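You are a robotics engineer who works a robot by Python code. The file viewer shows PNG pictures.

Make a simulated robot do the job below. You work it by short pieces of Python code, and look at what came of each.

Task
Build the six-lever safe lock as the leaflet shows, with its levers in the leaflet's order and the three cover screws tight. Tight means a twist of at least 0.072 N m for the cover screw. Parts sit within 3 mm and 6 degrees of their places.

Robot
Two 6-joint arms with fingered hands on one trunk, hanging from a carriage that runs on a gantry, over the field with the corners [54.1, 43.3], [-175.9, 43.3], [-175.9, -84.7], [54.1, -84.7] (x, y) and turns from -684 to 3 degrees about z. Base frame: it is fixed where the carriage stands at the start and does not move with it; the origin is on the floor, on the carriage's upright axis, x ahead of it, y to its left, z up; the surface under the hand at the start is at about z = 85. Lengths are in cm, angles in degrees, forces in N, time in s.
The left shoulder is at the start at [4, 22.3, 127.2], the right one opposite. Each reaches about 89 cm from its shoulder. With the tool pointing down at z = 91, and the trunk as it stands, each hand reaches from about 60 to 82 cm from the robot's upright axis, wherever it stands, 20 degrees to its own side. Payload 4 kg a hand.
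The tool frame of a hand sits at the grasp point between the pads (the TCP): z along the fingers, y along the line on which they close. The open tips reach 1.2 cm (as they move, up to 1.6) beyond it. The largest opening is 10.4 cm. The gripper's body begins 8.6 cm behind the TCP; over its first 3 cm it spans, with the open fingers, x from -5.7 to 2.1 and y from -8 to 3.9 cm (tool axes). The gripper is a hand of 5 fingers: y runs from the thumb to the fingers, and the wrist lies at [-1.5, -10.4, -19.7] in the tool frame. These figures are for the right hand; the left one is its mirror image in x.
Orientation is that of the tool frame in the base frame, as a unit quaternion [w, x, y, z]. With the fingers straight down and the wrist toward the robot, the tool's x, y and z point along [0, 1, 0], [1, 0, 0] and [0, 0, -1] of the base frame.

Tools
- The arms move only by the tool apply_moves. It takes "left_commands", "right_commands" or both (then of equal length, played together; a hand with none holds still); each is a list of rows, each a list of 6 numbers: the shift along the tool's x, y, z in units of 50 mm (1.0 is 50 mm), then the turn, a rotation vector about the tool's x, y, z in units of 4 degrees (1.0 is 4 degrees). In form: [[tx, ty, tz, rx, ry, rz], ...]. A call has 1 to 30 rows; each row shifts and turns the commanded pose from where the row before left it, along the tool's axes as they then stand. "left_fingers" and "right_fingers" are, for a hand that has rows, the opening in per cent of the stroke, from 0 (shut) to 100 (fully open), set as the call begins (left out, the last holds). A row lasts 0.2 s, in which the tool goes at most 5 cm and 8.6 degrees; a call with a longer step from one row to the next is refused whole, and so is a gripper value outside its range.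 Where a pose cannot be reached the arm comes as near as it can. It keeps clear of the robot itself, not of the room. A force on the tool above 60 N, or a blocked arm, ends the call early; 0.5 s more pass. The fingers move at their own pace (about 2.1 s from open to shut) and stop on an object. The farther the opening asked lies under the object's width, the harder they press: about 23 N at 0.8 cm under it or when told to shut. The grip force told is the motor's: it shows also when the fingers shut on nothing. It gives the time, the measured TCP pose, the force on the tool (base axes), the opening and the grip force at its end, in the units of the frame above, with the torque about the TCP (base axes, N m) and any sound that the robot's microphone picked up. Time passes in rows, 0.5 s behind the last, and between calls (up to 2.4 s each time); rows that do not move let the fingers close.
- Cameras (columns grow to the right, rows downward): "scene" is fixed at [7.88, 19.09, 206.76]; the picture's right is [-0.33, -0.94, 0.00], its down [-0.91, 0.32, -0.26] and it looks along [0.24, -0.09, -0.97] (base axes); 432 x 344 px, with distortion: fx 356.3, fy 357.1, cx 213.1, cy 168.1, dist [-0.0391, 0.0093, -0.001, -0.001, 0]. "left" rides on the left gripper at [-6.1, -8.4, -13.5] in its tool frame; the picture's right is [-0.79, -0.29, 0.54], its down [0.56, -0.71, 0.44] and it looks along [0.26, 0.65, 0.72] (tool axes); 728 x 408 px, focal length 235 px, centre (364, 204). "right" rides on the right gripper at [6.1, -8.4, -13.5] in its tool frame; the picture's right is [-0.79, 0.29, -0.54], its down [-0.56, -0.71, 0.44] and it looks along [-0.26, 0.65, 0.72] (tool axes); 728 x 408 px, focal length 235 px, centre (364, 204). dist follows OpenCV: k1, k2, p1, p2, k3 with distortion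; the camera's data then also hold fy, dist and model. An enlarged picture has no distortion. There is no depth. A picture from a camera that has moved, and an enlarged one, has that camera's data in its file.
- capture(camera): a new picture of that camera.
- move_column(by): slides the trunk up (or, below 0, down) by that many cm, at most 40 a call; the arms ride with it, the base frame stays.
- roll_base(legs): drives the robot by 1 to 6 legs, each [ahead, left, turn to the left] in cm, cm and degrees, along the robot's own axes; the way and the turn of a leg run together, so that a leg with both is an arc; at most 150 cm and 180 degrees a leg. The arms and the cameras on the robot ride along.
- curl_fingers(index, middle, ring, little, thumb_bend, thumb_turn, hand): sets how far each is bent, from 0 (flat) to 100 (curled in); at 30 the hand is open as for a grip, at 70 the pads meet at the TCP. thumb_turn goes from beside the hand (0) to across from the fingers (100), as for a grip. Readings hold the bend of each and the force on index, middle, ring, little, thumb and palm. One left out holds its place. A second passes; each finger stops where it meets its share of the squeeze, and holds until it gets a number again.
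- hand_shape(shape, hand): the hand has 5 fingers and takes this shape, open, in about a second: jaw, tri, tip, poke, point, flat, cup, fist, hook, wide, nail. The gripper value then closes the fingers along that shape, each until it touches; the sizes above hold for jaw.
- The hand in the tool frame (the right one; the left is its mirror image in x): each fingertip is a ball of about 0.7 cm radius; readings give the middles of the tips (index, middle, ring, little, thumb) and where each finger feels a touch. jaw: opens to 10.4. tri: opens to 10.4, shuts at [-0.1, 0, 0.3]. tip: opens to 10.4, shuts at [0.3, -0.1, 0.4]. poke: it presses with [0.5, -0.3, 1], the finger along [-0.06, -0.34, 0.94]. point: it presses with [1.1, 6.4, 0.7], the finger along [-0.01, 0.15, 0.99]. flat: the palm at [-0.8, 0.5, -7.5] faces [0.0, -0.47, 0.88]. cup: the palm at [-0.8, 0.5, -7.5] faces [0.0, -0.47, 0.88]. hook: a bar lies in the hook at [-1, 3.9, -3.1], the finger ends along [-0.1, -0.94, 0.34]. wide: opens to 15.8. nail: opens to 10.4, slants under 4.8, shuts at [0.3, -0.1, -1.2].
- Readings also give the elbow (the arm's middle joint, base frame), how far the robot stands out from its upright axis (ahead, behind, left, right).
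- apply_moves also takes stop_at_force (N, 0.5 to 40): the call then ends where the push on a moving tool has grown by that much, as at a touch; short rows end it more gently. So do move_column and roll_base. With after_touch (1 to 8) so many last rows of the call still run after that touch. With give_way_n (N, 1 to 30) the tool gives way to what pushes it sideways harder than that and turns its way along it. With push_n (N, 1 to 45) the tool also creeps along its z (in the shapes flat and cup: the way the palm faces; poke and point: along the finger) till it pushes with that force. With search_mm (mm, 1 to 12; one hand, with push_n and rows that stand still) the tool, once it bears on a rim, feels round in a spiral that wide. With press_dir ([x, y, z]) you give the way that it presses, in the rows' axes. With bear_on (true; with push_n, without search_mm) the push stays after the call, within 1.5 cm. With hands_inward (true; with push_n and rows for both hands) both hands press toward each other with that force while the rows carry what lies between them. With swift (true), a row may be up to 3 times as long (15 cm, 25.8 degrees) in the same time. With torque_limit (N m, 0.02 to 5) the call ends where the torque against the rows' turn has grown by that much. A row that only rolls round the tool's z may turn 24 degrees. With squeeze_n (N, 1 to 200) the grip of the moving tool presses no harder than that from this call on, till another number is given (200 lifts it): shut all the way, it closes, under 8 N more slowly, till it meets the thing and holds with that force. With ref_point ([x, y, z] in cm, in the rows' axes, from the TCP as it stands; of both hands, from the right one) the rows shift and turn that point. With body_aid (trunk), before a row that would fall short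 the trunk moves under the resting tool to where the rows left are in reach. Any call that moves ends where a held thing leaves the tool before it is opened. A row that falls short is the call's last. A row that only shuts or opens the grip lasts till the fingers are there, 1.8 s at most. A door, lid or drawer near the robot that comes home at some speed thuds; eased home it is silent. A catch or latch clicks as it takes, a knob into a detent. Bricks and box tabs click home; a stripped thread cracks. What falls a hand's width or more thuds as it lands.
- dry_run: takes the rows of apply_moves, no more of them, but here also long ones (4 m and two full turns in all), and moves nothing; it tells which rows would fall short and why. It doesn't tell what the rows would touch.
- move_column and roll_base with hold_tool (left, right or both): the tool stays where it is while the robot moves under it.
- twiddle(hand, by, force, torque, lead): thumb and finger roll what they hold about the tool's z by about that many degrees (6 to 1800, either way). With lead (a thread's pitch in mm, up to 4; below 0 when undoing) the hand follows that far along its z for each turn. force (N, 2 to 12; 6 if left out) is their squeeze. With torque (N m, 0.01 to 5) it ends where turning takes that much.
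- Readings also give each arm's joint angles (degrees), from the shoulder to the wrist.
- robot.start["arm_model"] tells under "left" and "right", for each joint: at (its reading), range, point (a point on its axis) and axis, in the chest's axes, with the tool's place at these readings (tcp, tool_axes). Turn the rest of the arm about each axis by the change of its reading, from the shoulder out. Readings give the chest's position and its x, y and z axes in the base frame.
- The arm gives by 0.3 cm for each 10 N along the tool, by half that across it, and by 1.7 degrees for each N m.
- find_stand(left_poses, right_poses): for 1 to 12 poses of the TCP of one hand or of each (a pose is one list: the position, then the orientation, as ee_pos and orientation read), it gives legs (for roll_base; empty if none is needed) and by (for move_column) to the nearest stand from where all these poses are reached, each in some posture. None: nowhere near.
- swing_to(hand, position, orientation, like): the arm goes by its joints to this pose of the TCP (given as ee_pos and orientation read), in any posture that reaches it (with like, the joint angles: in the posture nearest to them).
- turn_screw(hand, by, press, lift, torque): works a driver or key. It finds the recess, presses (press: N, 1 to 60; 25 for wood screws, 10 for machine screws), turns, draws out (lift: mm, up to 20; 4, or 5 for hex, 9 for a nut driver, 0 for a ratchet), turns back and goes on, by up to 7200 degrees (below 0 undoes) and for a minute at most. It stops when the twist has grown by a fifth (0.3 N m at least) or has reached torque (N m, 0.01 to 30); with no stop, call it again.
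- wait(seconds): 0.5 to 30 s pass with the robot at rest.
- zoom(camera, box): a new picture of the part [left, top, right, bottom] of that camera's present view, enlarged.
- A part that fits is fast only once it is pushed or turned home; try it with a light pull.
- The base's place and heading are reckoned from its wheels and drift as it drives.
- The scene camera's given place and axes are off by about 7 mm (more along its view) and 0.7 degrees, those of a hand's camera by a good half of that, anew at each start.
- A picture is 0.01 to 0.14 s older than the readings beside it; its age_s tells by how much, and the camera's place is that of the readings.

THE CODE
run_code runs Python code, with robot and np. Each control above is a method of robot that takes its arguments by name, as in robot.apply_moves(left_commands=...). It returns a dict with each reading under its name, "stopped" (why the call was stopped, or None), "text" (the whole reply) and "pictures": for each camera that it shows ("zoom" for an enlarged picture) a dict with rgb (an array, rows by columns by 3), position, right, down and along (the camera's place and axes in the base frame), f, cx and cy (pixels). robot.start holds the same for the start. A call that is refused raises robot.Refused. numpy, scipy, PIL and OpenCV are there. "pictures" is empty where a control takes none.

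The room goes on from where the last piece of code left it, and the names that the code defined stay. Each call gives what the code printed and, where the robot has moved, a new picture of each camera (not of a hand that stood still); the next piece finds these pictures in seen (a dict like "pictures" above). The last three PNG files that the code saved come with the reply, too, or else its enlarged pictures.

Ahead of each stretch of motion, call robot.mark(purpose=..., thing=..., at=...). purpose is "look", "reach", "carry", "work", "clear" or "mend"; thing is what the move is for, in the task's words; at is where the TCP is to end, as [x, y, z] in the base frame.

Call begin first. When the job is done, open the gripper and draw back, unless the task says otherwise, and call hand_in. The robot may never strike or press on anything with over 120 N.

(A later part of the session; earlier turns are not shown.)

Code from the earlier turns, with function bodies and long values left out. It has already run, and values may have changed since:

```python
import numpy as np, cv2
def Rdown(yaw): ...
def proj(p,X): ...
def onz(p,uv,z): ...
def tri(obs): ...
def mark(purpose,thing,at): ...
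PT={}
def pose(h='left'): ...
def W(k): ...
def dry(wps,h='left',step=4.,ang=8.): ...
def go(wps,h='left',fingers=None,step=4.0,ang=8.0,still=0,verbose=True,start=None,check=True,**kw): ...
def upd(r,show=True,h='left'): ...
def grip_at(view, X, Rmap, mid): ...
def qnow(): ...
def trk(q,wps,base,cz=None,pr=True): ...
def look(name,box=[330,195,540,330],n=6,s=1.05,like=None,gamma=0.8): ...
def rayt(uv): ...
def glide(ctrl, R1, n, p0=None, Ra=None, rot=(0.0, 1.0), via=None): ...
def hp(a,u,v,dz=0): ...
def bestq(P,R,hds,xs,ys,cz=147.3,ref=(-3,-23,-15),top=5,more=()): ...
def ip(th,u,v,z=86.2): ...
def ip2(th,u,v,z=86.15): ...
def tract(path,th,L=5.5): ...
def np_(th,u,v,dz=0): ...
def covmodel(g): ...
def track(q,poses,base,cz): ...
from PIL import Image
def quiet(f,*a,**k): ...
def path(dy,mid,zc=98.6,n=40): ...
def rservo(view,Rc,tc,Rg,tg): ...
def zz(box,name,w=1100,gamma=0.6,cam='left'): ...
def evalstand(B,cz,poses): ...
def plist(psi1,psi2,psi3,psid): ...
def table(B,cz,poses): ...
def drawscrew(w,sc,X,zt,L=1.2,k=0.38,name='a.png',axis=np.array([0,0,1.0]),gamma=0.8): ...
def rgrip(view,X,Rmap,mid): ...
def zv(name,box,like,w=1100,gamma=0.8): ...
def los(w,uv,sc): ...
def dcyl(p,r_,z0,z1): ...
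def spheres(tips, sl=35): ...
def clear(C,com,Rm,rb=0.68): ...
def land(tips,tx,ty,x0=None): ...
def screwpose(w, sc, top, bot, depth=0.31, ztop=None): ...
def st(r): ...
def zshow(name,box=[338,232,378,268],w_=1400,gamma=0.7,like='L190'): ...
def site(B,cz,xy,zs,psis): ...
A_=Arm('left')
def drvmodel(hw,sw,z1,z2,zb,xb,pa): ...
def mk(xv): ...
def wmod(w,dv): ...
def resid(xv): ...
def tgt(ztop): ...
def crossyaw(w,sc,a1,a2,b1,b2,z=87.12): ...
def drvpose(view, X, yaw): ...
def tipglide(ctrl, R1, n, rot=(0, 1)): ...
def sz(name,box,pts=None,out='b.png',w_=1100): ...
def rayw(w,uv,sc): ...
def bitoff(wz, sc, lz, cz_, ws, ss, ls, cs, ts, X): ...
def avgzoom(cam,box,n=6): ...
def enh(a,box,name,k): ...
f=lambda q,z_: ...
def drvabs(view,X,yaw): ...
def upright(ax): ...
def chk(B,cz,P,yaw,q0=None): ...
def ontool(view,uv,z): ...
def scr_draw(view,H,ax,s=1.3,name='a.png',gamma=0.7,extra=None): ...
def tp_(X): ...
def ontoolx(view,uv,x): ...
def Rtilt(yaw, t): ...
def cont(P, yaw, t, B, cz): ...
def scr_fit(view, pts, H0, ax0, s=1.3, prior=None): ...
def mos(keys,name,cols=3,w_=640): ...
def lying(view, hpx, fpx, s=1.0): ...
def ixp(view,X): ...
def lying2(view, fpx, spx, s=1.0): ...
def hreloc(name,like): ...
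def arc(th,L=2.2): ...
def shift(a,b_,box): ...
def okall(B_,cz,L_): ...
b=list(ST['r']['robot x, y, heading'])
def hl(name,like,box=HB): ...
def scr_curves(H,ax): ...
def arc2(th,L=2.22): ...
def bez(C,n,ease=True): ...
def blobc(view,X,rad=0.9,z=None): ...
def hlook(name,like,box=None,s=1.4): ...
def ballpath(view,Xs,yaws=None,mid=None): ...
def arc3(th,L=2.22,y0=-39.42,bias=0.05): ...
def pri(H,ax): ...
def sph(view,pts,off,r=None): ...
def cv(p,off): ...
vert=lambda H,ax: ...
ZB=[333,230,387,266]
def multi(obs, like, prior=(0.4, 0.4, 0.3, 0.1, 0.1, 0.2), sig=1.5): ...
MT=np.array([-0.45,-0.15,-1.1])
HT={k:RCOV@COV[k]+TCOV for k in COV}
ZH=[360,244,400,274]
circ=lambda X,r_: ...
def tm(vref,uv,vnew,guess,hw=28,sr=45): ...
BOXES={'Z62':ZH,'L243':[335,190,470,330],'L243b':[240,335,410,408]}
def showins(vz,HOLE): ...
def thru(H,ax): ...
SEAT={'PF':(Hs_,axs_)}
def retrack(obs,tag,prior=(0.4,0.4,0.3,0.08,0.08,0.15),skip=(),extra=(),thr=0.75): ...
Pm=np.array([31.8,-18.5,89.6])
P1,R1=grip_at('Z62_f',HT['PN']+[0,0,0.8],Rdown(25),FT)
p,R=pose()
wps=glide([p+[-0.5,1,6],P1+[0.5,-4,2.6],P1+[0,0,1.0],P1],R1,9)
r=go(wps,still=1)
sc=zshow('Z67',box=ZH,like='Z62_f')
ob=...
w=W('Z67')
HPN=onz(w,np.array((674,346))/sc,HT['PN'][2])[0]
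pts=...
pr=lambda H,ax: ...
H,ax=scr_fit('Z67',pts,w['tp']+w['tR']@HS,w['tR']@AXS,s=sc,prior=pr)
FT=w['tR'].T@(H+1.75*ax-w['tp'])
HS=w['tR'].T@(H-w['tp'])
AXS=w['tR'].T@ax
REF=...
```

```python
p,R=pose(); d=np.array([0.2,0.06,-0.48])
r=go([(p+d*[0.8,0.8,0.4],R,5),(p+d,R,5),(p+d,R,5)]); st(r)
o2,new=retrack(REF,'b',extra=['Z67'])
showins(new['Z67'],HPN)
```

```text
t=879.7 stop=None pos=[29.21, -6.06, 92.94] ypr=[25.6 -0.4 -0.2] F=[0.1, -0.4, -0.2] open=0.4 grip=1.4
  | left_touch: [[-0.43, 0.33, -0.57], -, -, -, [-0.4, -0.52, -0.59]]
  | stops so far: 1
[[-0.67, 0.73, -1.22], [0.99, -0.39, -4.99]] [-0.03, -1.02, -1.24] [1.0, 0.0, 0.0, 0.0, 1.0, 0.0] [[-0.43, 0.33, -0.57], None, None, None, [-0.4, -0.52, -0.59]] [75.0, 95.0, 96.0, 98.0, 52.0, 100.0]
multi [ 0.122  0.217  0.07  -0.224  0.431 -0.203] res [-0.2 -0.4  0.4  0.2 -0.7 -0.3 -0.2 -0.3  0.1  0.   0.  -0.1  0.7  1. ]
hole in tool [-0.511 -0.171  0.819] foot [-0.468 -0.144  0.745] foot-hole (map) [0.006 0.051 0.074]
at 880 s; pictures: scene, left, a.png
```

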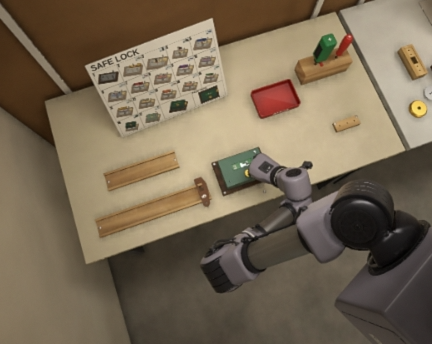

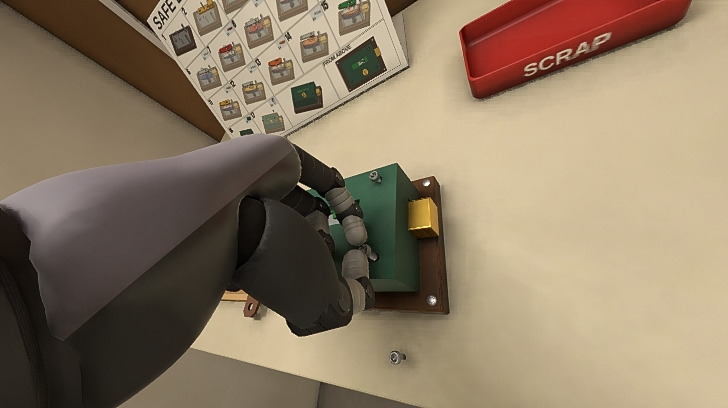

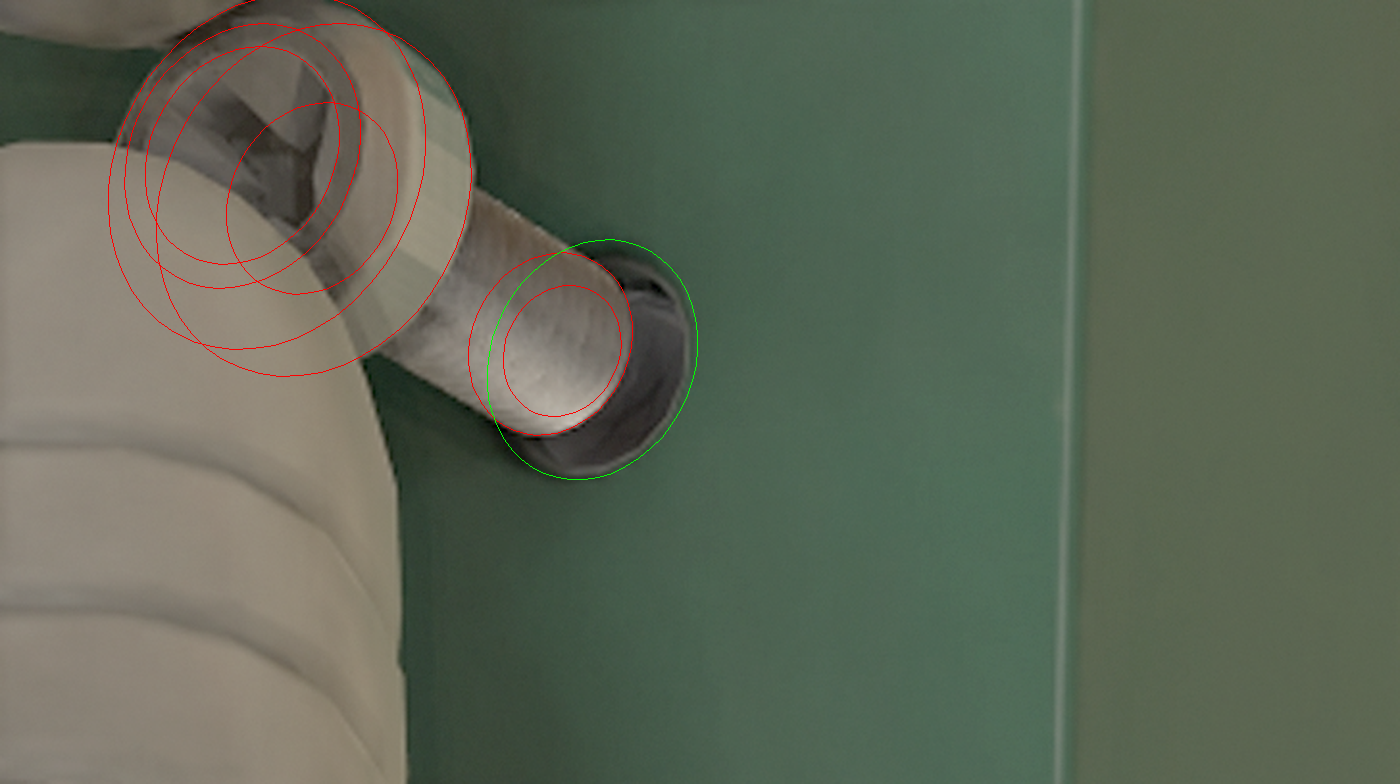

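```python
p,R=pose()
r=go([(p+[0,-0.03,-0.1],R,5),(p+[0,-0.03,-0.25],R,5),(p+[0,-0.02,-0.42],R,5),(p+[0,-0.01,-0.6],R,5)]); st(r)
o2,new=retrack(REF,'c',extra=['Z67'])
showins(new['Z67'],HPN)
```

```text
t=880.9 stop=None pos=[29.23, -6.02, 92.35] ypr=[25.6 -0.4 -0.2] F=[0.4, 0.1, -0.4] open=0.4 grip=1.7
  | left_touch: [[-0.55, 0.32, -0.64], -, -, -, [-0.38, -0.47, -0.68]]
  | stops so far: 1
[[-0.67, 0.73, -1.22], [0.99, -0.39, -4.99]] [-0.03, -1.02, -1.24] [1.2, 0.0, 0.0, 0.1, 1.1, 0.1] [[-0.55, 0.32, -0.64], None, None, None, [-0.38, -0.47, -0.68]] [75.0, 95.0, 96.0, 98.0, 52.0, 100.0]
multi [ 0.068  0.1   -0.077 -0.22   0.487 -0.235] res [-0.5 -0.9  0.2  0.  -0.5 -0.3 -0.7 -0.2  0.2 -0.1  0.1 -0.6  1.4  2.6]
hole in tool [-0.543 -0.217  0.24 ] foot [-0.468 -0.144  0.745] foot-hole (map) [ 0.034  0.097 -0.505]
at 881 s; pictures: scene, left, a.png
```

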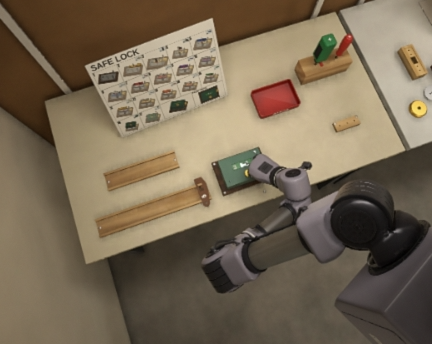

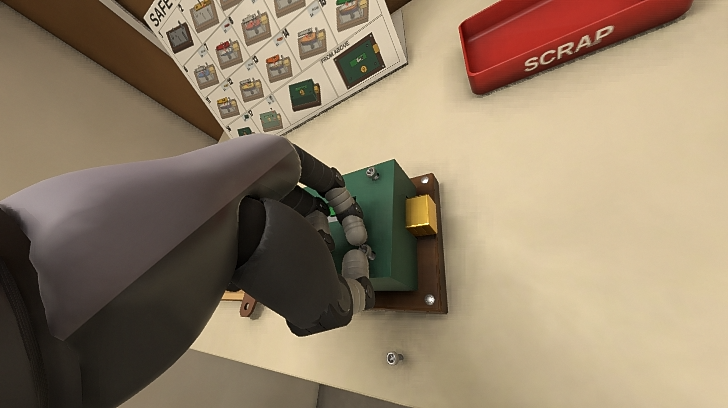

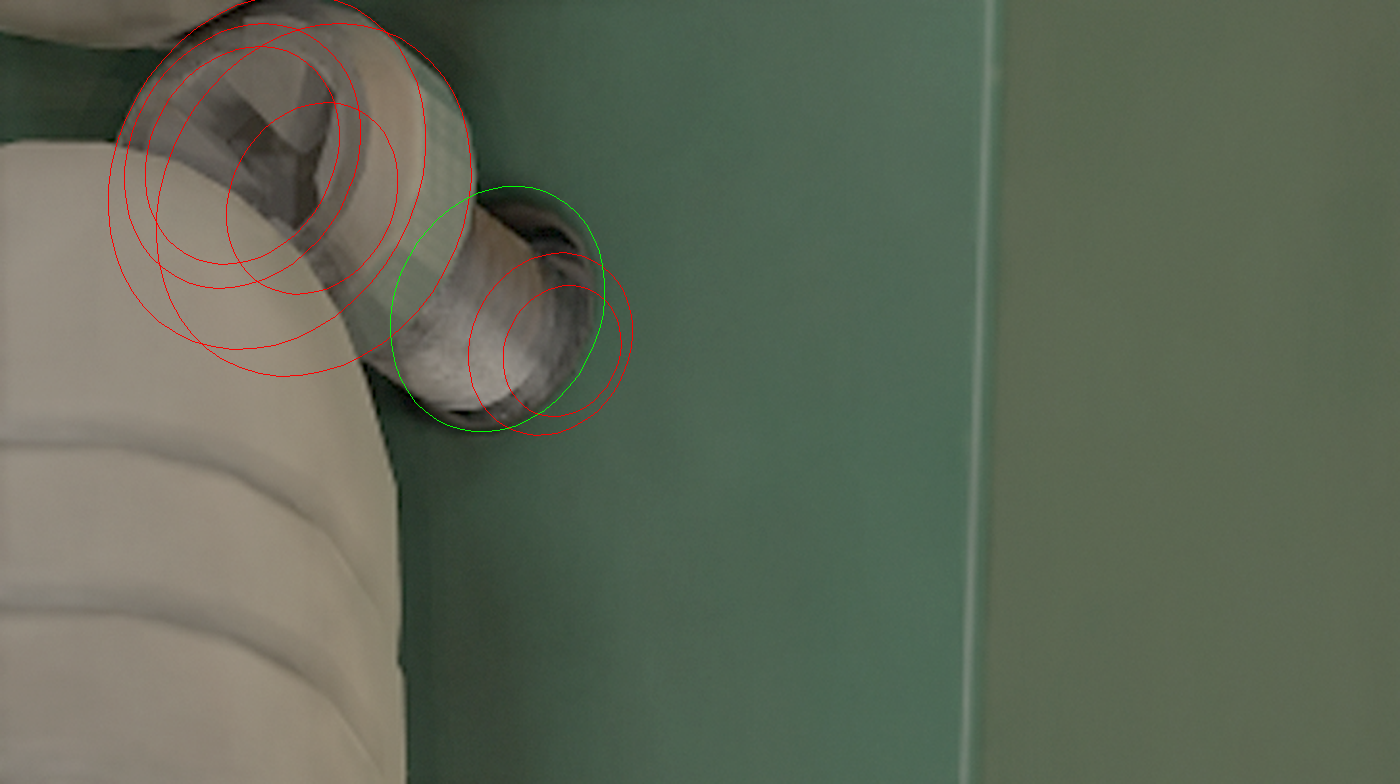

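```python
p,R=pose()
r=go([(p+[-0.01,-0.02,-0.12],R,5),(p+[-0.02,-0.03,-0.25],R,5)]); st(r)
mark('clear','cover screw',pose()[0])
r=upd(robot.apply_moves(left_commands=[[0]*6]*2,left_fingers=18,squeeze_n=200)); st(r)
o2,new=retrack(REF,'d',extra=['Z67'])
showins(new['Z67'],HPN); Image.open('a.png').save('b.png')
sc=zshow('Z68',box=[370,340,420,375],like=new['Z67'])
```

```text
t=881.4 stop=None pos=[29.2, -6.02, 91.99] ypr=[25.6 -0.4 -0.2] F=[-0.2, -0.4, -1.0] open=0.41 grip=1.0
  | left_touch: [[-0.55, 0.35, -0.53], -, -, -, [-0.26, -0.58, -0.6]]
  | stops so far: 1
[[-0.67, 0.73, -1.22], [0.99, -0.39, -4.99]] [-0.03, -1.02, -1.24] [0.9, 0.0, 0.0, 0.0, 1.0, 0.1] [[-0.55, 0.35, -0.53], None, None, None, [-0.26, -0.58, -0.6]] [75.0, 95.0, 96.0, 98.0, 52.0, 100.0]
t=882.8 stop=None pos=[29.2, -6.02, 92.0] ypr=[25.6 -0.4 -0.2] F=[-0.16, 0.06, 0.17] open=1.72 grip=0.0
  | stops so far: 1
[[-0.7, 1.59, -1.21], [0.94, -0.39, -4.81]] [0.0, -1.76, -1.27] [0.1, 0.0, 0.0, 0.0, 0.1, 0.0] None [72.0, 93.0, 95.0, 96.0, 50.0, 100.0]
multi [ 0.185  0.274 -0.006 -0.211  0.478 -0.271] res [-0.4 -0.9  0.3  0.2 -1.  -0.2 -0.7 -0.5  0.2 -0.3  0.2 -0.5  1.4  2.7]
hole in tool [-0.561 -0.21  -0.004] foot [-0.468 -0.144  0.745] foot-hole (map) [ 0.02   0.108 -0.749]
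at 883 s; pictures: scene, left, b.png, a.png
```

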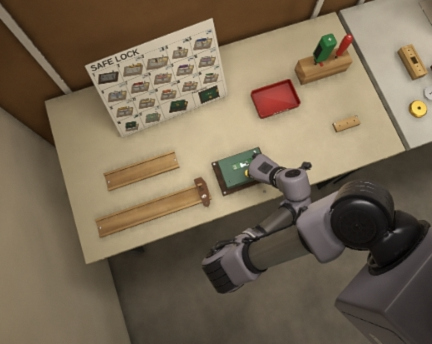

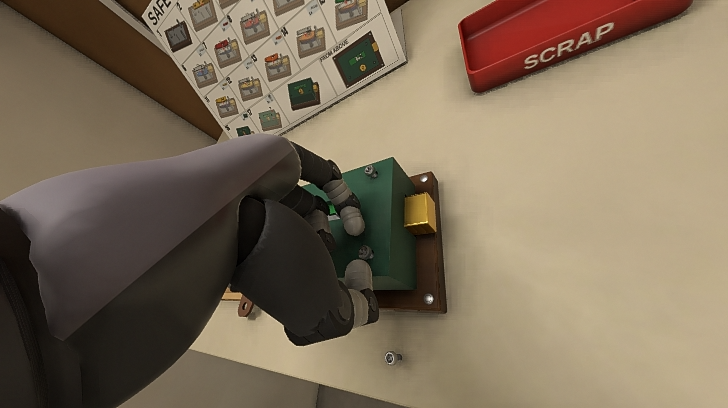

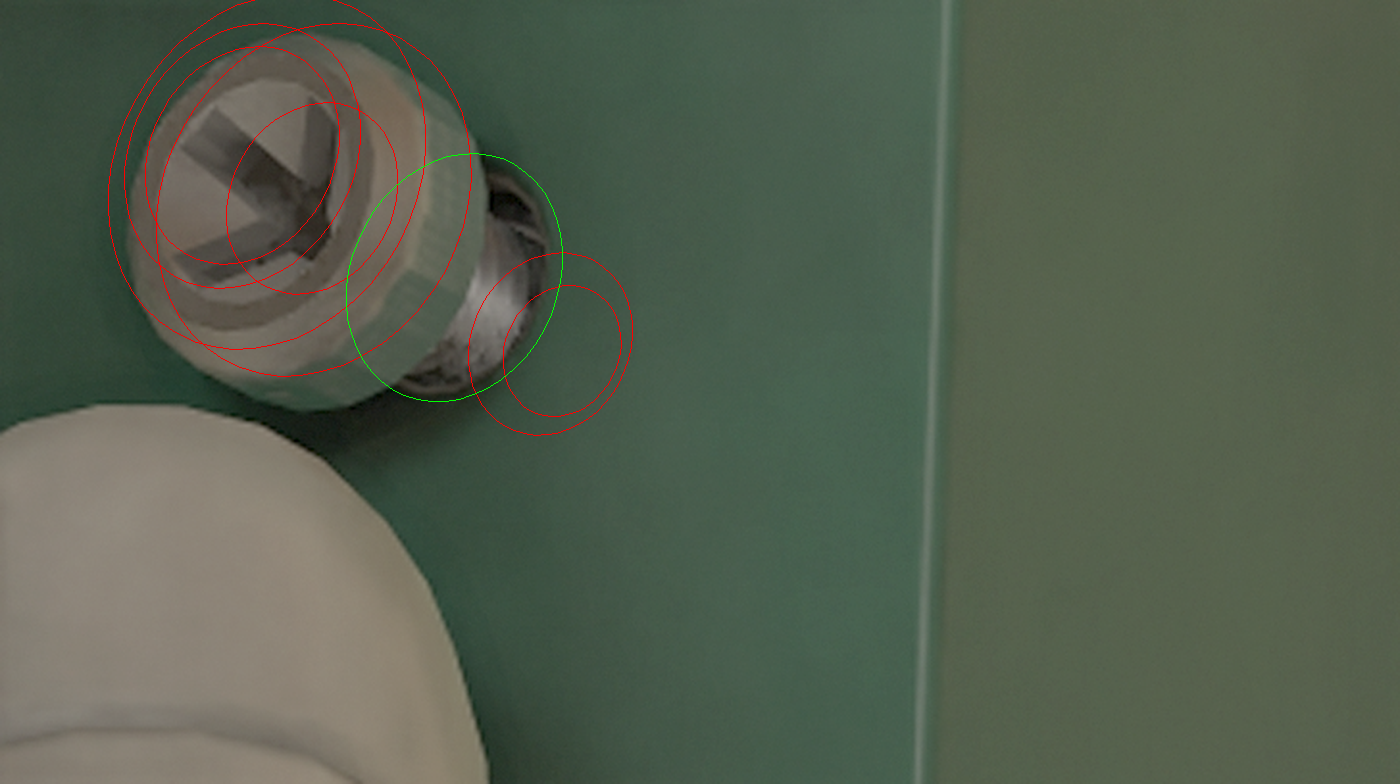

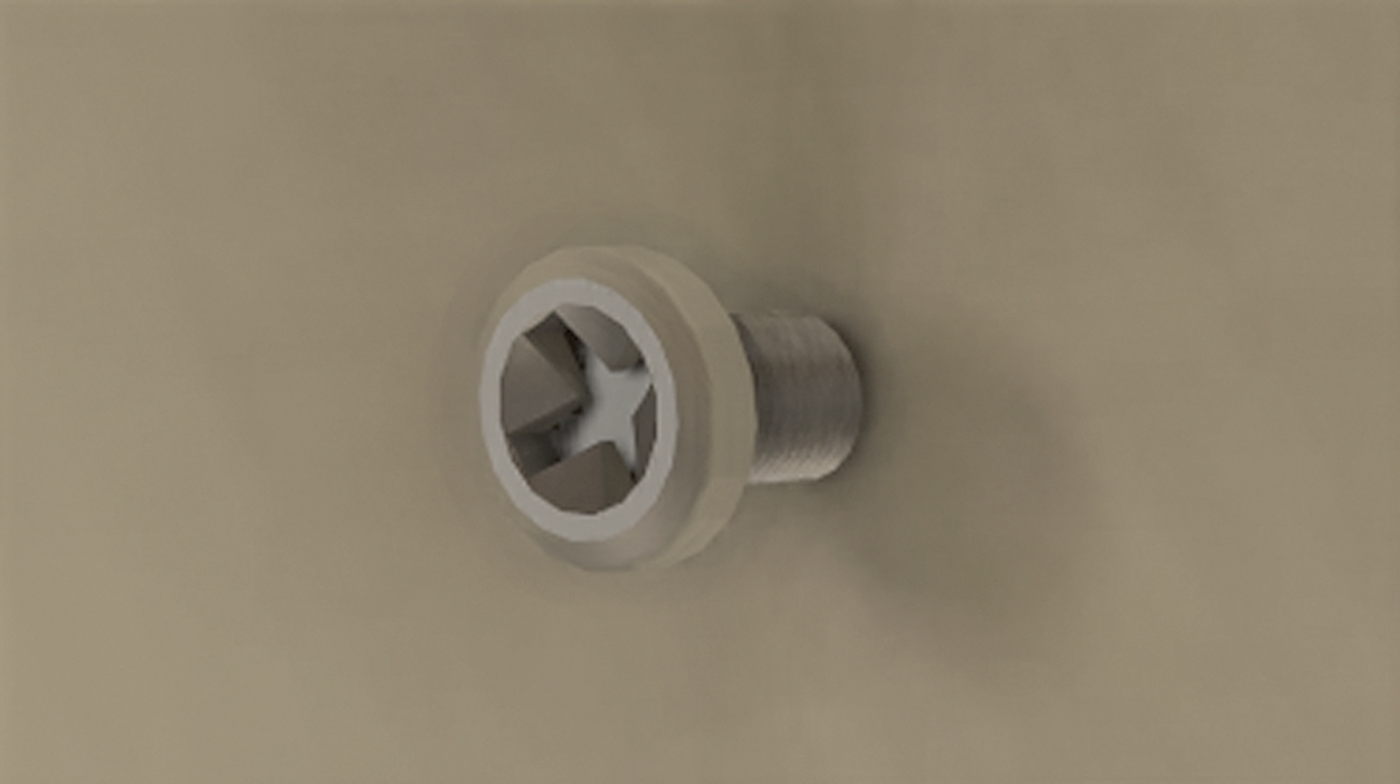

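```python
w=W('Z68'); S1=onz(w,np.array((578,409))/sc,87.2)[0]; print(S1)
pts={0:[(160,215),(180,145),(218,106),(275,78),(315,95),(340,130),(333,228),(310,262),(205,288)],2:[(127,240),(140,170),(215,65),(305,35),(150,325)],3:[(485,165),(488,225),(465,310),(395,390),(312,410),(455,108)]}
def thru(H,ax,Hh=HPN):
    X=H+ax*(Hh[2]-0.2-H[2])/ax[2]; return list((X-Hh)[:2]*150)
Hs_,axs_=scr_fit('Z67_d',pts,HPN+[0,0,0.9],np.array([0,0,-1.]),s=sc,prior=thru); print((Hs_-HPN).round(2),axs_.round(3)); SEAT['PN']=(Hs_,axs_)
q0=qnow()
for cz_ in (151,154,157):
  for y in (45,55,65):
    o=[]
    for nm,P in (('s1',(23.0,-5.3,86)),('s1up',(23.0,-5.3,93.5)),('mid',(25.5,1,94.5)),('PL',(29.2,5.5,93.6)),('PLlo',(29.2,5.5,92))):
        q=chk(b,cz_,P,y,np.array([-40,15,100,-20,-80,120.])); o.append(nm+(':--' if q is None else ':m%d J1 %d J4 %d J7 %d'%(A_.margin(q),q[0],q[2],q[5])))
    print(cz_,y,o)
```

```text
[23.246 -5.53  87.2  ]
rms 2.1 in tool [-0.53 -0.25 -0.93] [-0.02  0.02  1.  ]
[-0.05  0.02  0.93] [ 0.023 -0.013 -1.   ]
151 45 ['s1:m24 J1 -37 J4 94 J7 124', 's1up:m22 J1 -43 J4 112 J7 118', 'mid:m12 J1 -53 J4 115 J7 127', 'PL:m7 J1 -58 J4 111 J7 136', 'PLlo:m9 J1 -56 J4 107 J7 134']
151 55 ['s1:m24 J1 -35 J4 94 J7 130', 's1up:m23 J1 -40 J4 111 J7 125', 'mid:m15 J1 -50 J4 115 J7 133', 'PL:m10 J1 -55 J4 112 J7 141', 'PLlo:m12 J1 -53 J4 108 J7 140']
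151 65 ['s1:m25 J1 -33 J4 94 J7 137', 's1up:m16 J1 -38 J4 111 J7 132', 'mid:m17 J1 -48 J4 115 J7 140', 'PL:m12 J1 -53 J4 112 J7 148', 'PLlo:m14 J1 -51 J4 108 J7 147']
154 45 ['s1:m24 J1 -35 J4 87 J7 127', 's1up:m24 J1 -41 J4 105 J7 120', 'mid:m15 J1 -50 J4 108 J7 127', 'PL:m11 J1 -54 J4 104 J7 134', 'PLlo:m14 J1 -51 J4 100 J7 133']
154 55 ['s1:m24 J1 -32 J4 87 J7 133', 's1up:m25 J1 -38 J4 105 J7 127', 'mid:m18 J1 -47 J4 108 J7 133', 'PL:m14 J1 -51 J4 105 J7 139', 'PLlo:m16 J1 -49 J4 101 J7 138']
154 65 ['s1:m25 J1 -30 J4 86 J7 139', 's1up:m20 J1 -36 J4 105 J7 134', 'mid:m20 J1 -45 J4 109 J7 140', 'PL:m16 J1 -49 J4 105 J7 145', 'PLlo:m18 J1 -47 J4 101 J7 144']
157 45 ['s1:m24 J1 -31 J4 78 J7 131', 's1up:m24 J1 -39 J4 98 J7 123', 'mid:m18 J1 -47 J4 101 J7 128', 'PL:m15 J1 -50 J4 97 J7 133', 'PLlo:m18 J1 -47 J4 93 J7 133']
157 55 ['s1:m24 J1 -29 J4 78 J7 136', 's1up:m24 J1 -36 J4 98 J7 129', 'mid:m21 J1 -44 J4 101 J7 133', 'PL:m18 J1 -47 J4 97 J7 138', 'PLlo:m20 J1 -45 J4 93 J7 138']
157 65 ['s1:m25 J1 -27 J4 78 J7 141', 's1up:m25 J1 -34 J4 98 J7 136', 'mid:m23 J1 -42 J4 101 J7 140', 'PL:m20 J1 -45 J4 98 J7 144', 'PLlo:m22 J1 -43 J4 94 J7 143']
at 883 s; pictures: none, as the robot has not moved
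```

```python
p,R=pose(); mark('clear','cover screw',p+[0,0,8])
r=upd(robot.move_column(by=8)); print(r['chest position'])
P1,R1=grip_at('Z68',S1+[0,0,1.7],Rdown(60),MT); p,R=pose()
wps=glide([p+[-5,0,0],P1+[-0.5,0,7],P1+[0,0,2],P1],R1,11,rot=(0,0.6))
for P,R_,_ in wps: print((P+R_@MT).round(1),(P+R_@np.array([-1,3.8,-4.5])).round(1))
trk(qnow(),wps,b); print(dry(wps)['text'][:300])
```

```text
t=884.4 stop=None pos=[29.23, -6.18, 100.12] ypr=[25.6 -0.4 -0.2] F=[-0.8, -0.2, -0.4] open=1.86 grip=0.1
  | stops so far: 1
[-15.6, -13.21, 154.85]
[ 28.6  -6.5 101.1] [ 32.3  -5.1 104.6]
[ 27.4  -6.5 100.8] [ 31.   -4.7 104.3]
[ 26.1  -6.4 100. ] [ 29.4  -4.2 103.5]
[24.9 -6.2 98.7] [ 27.9  -3.7 102.1]
[24.  -6.1 96.8] [ 26.7  -3.2 100.3]
[23.4 -6.  94.8] [25.9 -2.9 98.2]
[23.1 -5.9 92.8] [25.5 -2.7 96.3]
[23.1 -5.8 91.2] [25.5 -2.7 94.6]
[23.1 -5.8 89.9] [25.5 -2.7 93.4]
[23.1 -5.8 89.2] [25.5 -2.7 92.6]
[23.1 -5.8 88.9] [25.5 -2.7 92.3]
q [-32.   1.  89. -29. -82. 136.] margin 19 J2min 1 err 0.00 ymax 16 maxstep 5
every row is in reach
left fingertips at the last pose, as now bent (base frame): [[24.1, -4.5, 89.0], [21.6, -5.4, 92.5], [20.1, -4.9, 93.3], [18.5, -4.3, 93.9], [21.9, -7.0, 89.1]]
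at 884 s; pictures: scene, right, left
```

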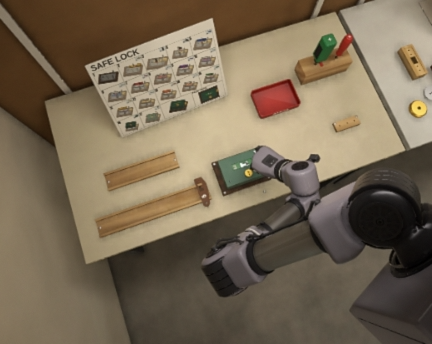

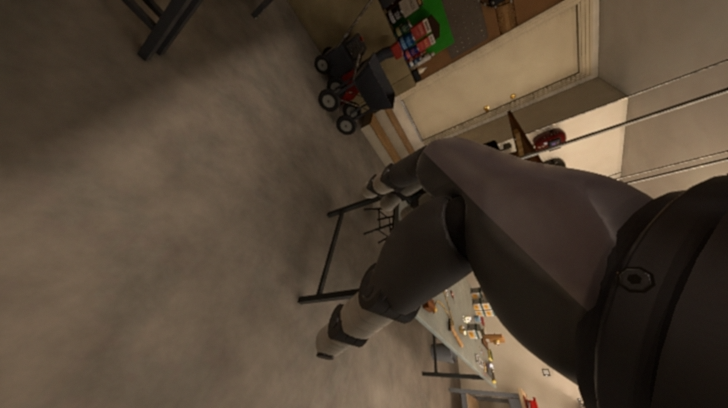

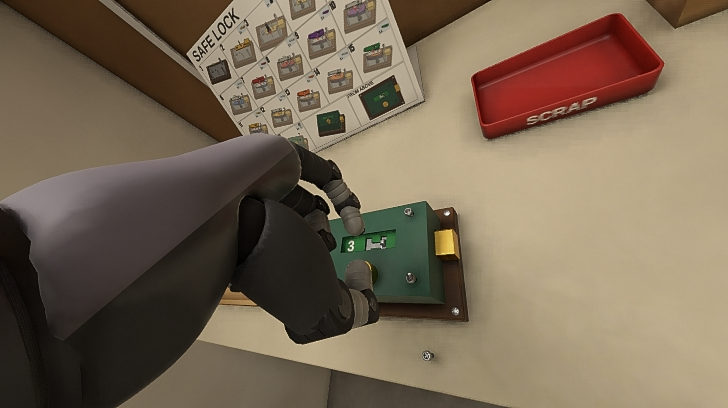

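```python
mark('reach','cover screw',P1)
r=go(wps,still=1); st(r)
BOXES['L247']=[335,130,520,320]
look('L247',box=BOXES['L247'],n=4,s=1.2,like='Z68',gamma=0.6)
w=W('L247'); print({k:(proj(w,[HT[k]])[0]*1.2).round(0).tolist() for k in ('PF','PN','kFR','kNR','bNR','bFR')},{k:(proj(w,[PT[k]])[0]*1.2).round(0).tolist() for k in ('wFR','wNR')})
Image.open('a.png').save('b.png')
sc=zshow('Z69',box=[345,240,399,276],like='Z68')
```

```text
t=886.8 stop=None pos=[22.72, -5.47, 87.74] ypr=[60.1 -0.3 -0.3] F=[0.2, -0.3, -0.1] open=1.86 grip=0.1
  | stops so far: 1
[[-0.7, 1.59, -1.21], [1.0, -0.32, -4.67]] [0.0, -1.76, -1.27] [0.1, 0.0, 0.1, 0.0, 0.0, 0.1] None [72.0, 93.0, 95.0, 96.0, 50.0, 100.0]
{'PF': [593.0, -374.0], 'PN': [310.0, 74.0], 'kFR': [782.0, -472.0], 'kNR': [342.0, 211.0], 'bNR': [484.0, 396.0], 'bFR': [823.0, -152.0]} {'wFR': [912.0, -190.0], 'wNR': [515.0, 462.0]}
at 887 s; pictures: scene, left, b.png, a.png
```

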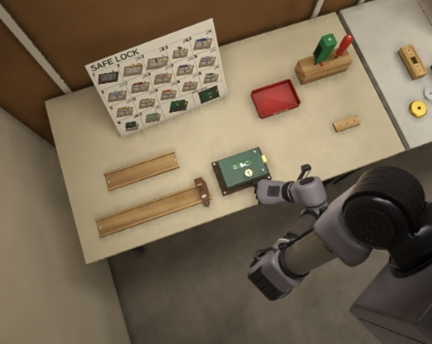

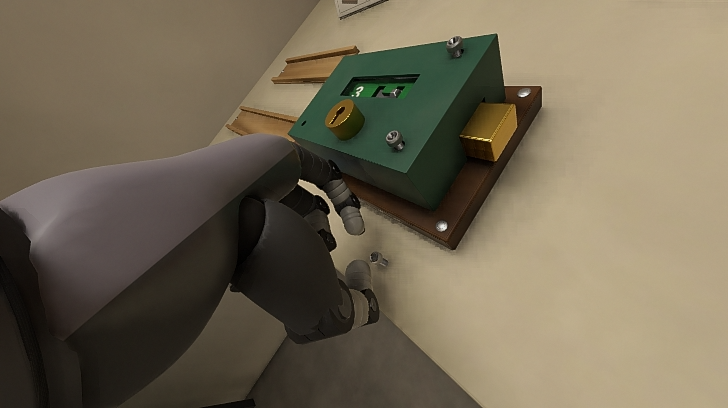

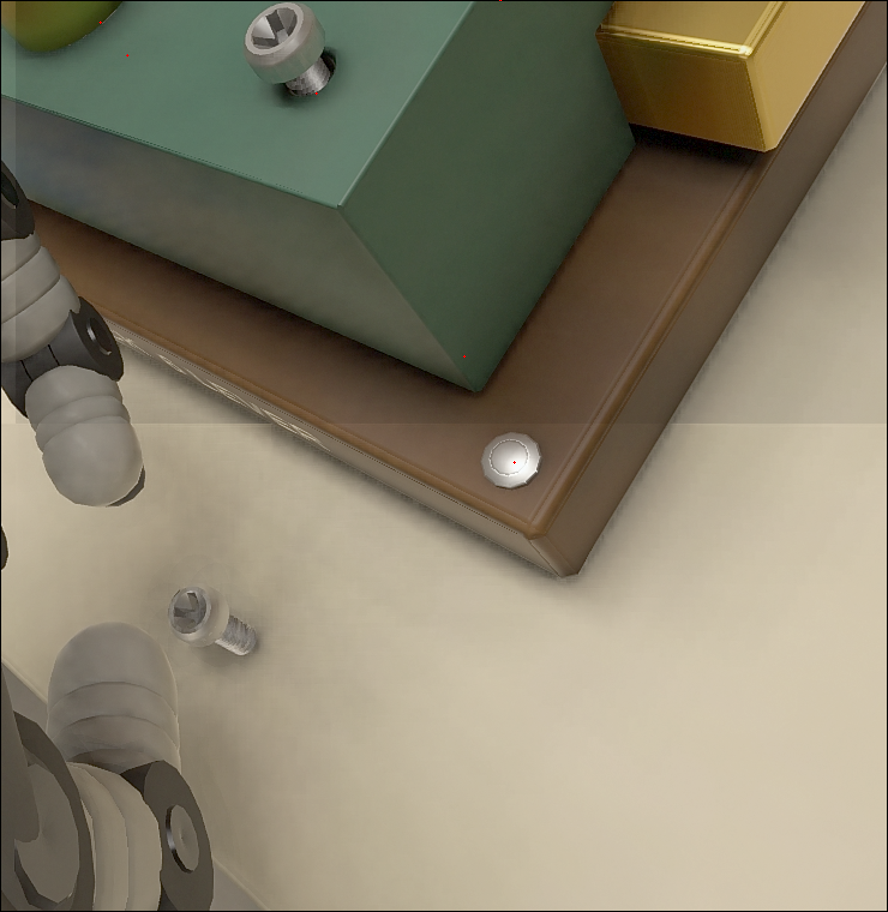

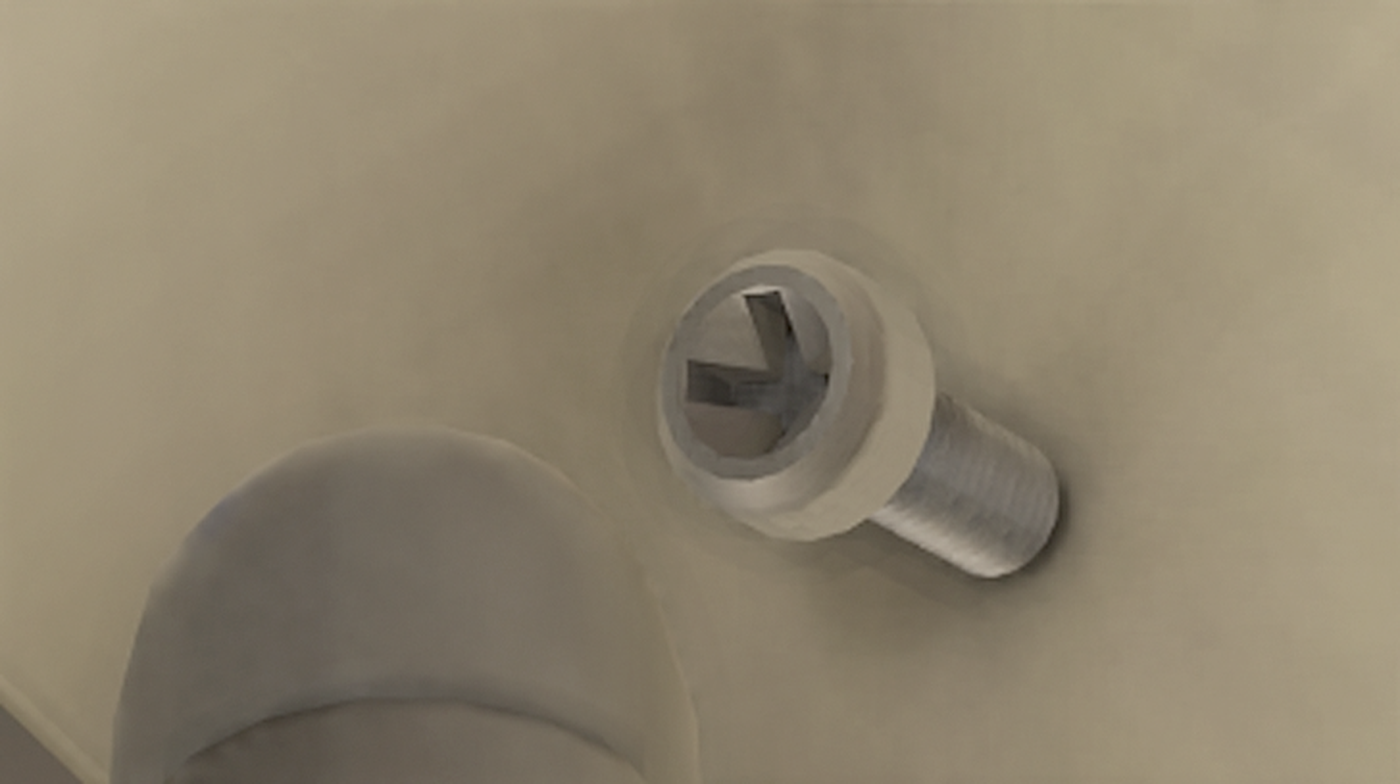

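```python
ob=[('L247',X,np.array(v)/1.2) for X,v in ((HT['kNR'],(340,207)),(HT['bNR'],(477,392)),(PT['wNR'],(511,460)),(HPN,(309,73)))]+[('Z69',S1,np.array((757,372))/sc)]
multi(ob,'Z68',prior=(0.5,0.5,0.15,0.3,0.3,0.5),sig=1.5)
w=W('Z69'); print(w['tp'],(w['tR'].T@(S1-w['tp'])).round(2))
pts={1:[(665,395),(680,325),(730,274),(780,265),(828,290),(850,355),(835,420),(790,465),(735,478),(688,450)],2:[(657,400),(670,340),(735,265),(795,249),(680,470)],3:[(930,360),(935,400),(905,480),(865,520),(805,541),(900,295)],5:[(1055,475),(1058,515),(1030,560),(990,577)],'sh':[(945,397),(1035,448),(875,520),(955,567)]}
H,ax=scr_fit('Z69',pts,S1,np.array([0,0,-1.]),s=sc,prior=lambda H,ax:[ax[0]*1000,ax[1]*1000]); print(H.round(2),ax.round(3))
print(tri([(W('Z68'),np.array((578,409))/sc),(W('Z69'),np.array((757,372))/sc)]))
```

```text
multi [ 0.168  0.191  0.04  -0.276  0.331 -0.628] res [-0.9  0.9  2.6  0.5 -0.7 -1.5  0.2 -0.  -1.2 -0. ]
[22.914 -5.244 87.993] [-0.43 -0.08  0.79]
rms 1.9 in tool [-0.44 -0.09  0.81] [0. 0. 1.]
[23.25 -5.54 87.19] [-0.001  0.001 -1.   ]
(array([23.244, -5.482, 87.103]), [0.006407855216444382, 0.006407855216446272])
at 887 s; pictures: none, as the robot has not moved
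```

```python
S1=H.copy()
REF1=[('L247',X,proj(W('L247'),[X])[0]) for X in (HT['kNR'],HT['bNR'],PT['wNR'],onz(W('L247'),np.array((575,573))/1.2,85.47)[0],onz(W('L247'),np.array((535,535))/1.2,87.35)[0])]
P1,R1=rgrip('Z69',S1,w['tR'],np.array([-0.5,-0.14,-0.8])); p,R=pose(); print(P1-p)
r=go([(p+(P1-p)*[0.6,0.6,0.3],R,5),(p+(P1-p)*[1,1,0.6],R,5),(p+(P1-p)*[1,1,0.85],R,5),(P1,R,5),(P1,R,5)],fingers=14); st(r)
o2,new=retrack(REF1,'b',extra=['Z63'])
w=W(new['Z63']); print(w['tp'],'head in tool',(w['tR'].T@(S1-w['tp'])).round(2)); scr_draw(new['Z63'],S1,np.array([0,0,-1.]),s=sc)
```

```text
[-0.014  0.081 -1.607]
t=888.0 stop=None pos=[22.71, -5.45, 86.21] ypr=[60.1 -0.3 -0.3] F=[-0.5, -0.5, 0.3] open=1.36 grip=0.0
  | stops so far: 1
[[-0.69, 1.33, -1.23], [0.98, -0.26, -4.73]] [-0.06, -1.54, -1.31] [0.0, 0.1, 0.0, 0.0, 0.0, 0.1] None [73.0, 93.0, 95.0, 96.0, 50.0, 100.0]
multi [ 0.074  0.17   0.011 -0.304  0.327 -0.561] res [-0.4  0.1  0.5  0.8 -1.5  0.2  0.4  1.   1.1 -2. ]
[22.905 -5.142 86.295] head in tool [-0.5  -0.17 -0.89]
at 888 s; pictures: scene, left, a.png
```

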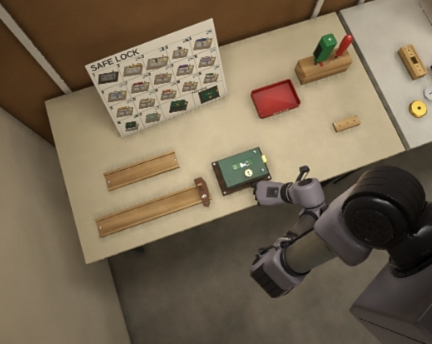

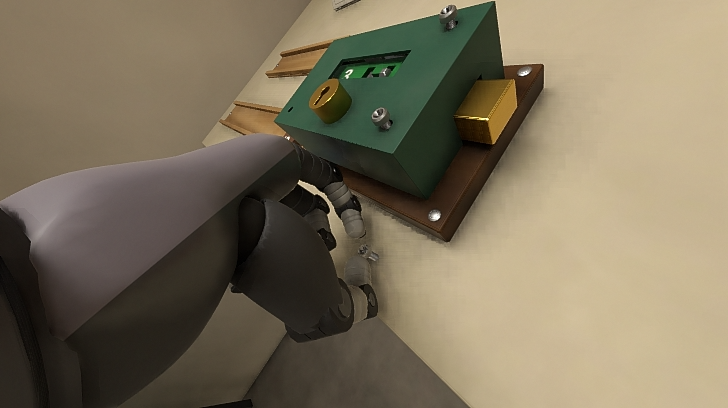

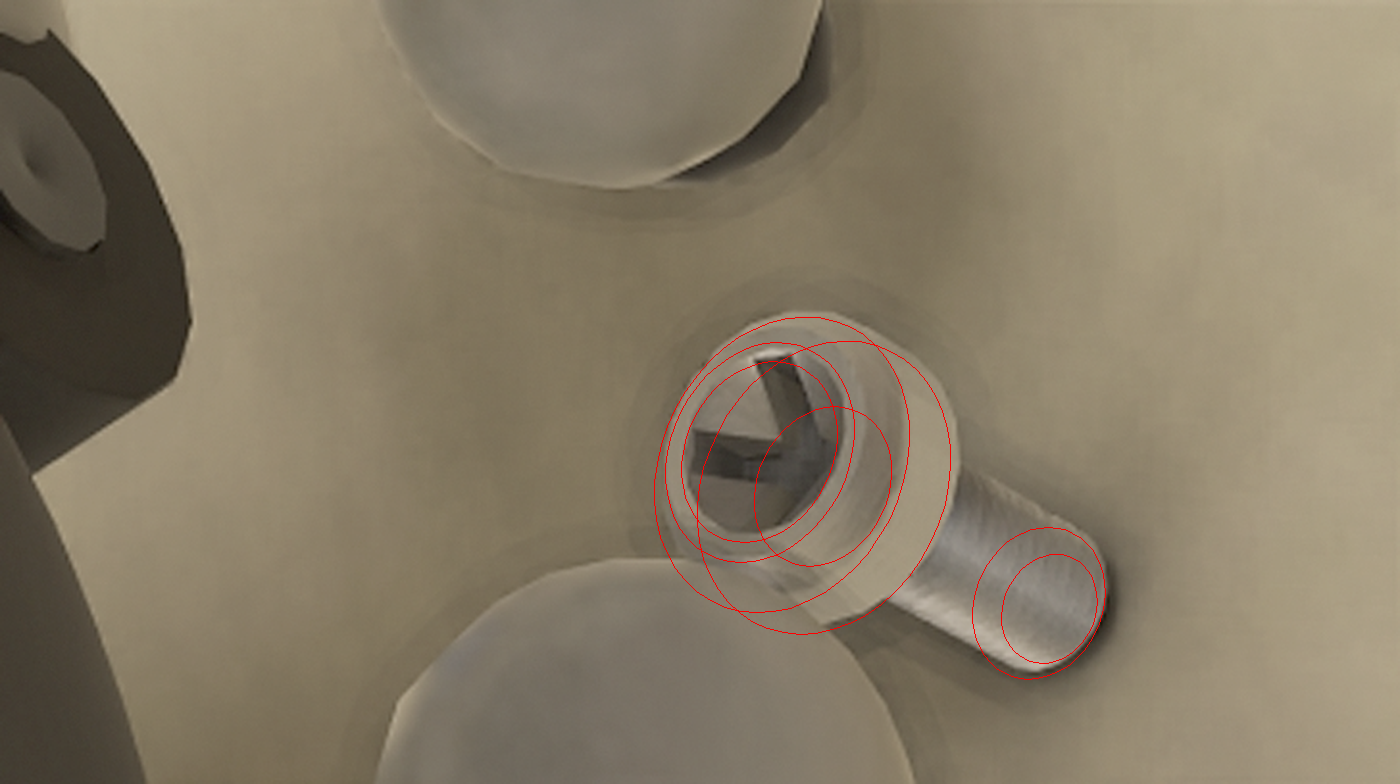

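```python
p,R=pose(); d=R@np.array([-0.02,-0.02,0.26])
r=go([(p+d/2,R,5),(p+d,R,5),(p+d,R,5)],fingers=9); st(r)
o2,new=retrack(REF1,'c',extra=['Z63'])
w=W(new['Z63']); print(w['tp'],'head in tool',(w['tR'].T@(S1-w['tp'])).round(2)); scr_draw(new['Z63'],S1,np.array([0,0,-1.]),s=sc)
```

```text
t=889.1 stop=None pos=[22.83, -5.43, 85.87] ypr=[60.1 -0.2 -0.2] F=[0.5, 0.3, 1.2] open=0.78 grip=0.0
  | stops so far: 1
[[-0.72, 0.97, -1.26], [0.96, -0.43, -4.78]] [0.02, -1.14, -1.44] [0.0, 0.0, 0.0, 0.0, 0.0, 0.1] None [74.0, 93.0, 95.0, 97.0, 50.0, 100.0]
multi [ 0.054  0.152  0.016 -0.307  0.333 -0.565] res [-0.4  0.   0.8  0.7 -1.8  1.   0.3  1.2  1.2 -2.7]
[22.951 -5.19  85.953] head in tool [-0.44 -0.15 -1.23]
at 889 s; pictures: scene, left, a.png
```

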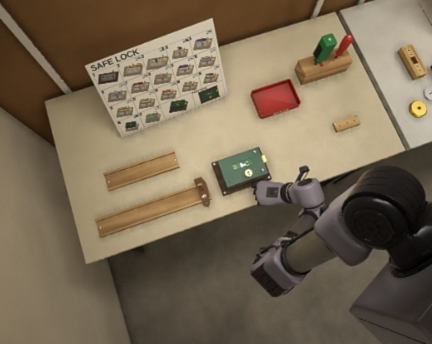

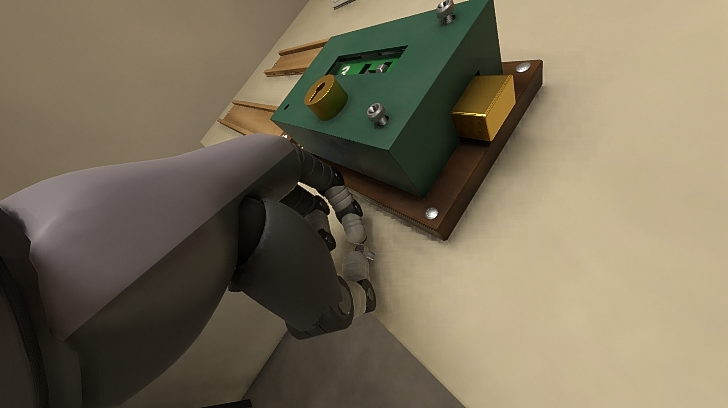

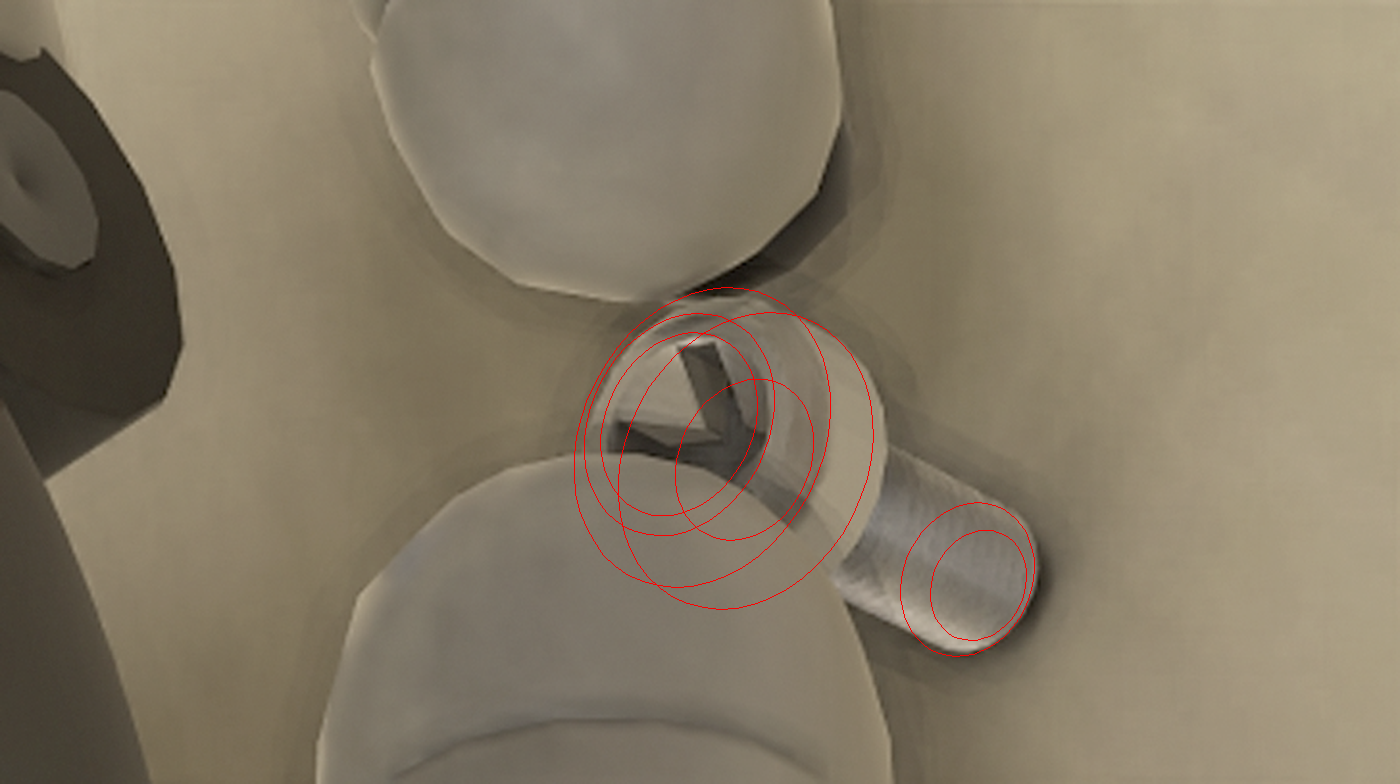

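```python
p,R=pose()
r=go([(p+[0,0,0.08],R,5)],fingers=0,squeeze_n=1.5,still=2); st(r)
sc=zshow('Z70',box=ZB,like=new['Z63'])
```

```text
t=890.2 stop=None pos=[22.84, -5.49, 85.97] ypr=[60.1 -0.3 -0.3] F=[0.17, 0.01, 0.4] open=0.38 grip=1.2
  | left_touch: [[-0.37, 0.29, -0.69], -, -, -, [-0.27, -0.64, -0.66]]
  | stops so far: 1
[[-0.7, 0.68, -1.15], [0.95, -0.32, -5.06]] [-0.07, -1.1, -1.29] [1.6, 0.1, 0.0, 0.0, 1.3, 0.0] [[-0.37, 0.29, -0.69], None, None, None, [-0.27, -0.64, -0.66]] [75.0, 95.0, 97.0, 98.0, 52.0, 100.0]
at 890 s; pictures: scene, left, a.png
```

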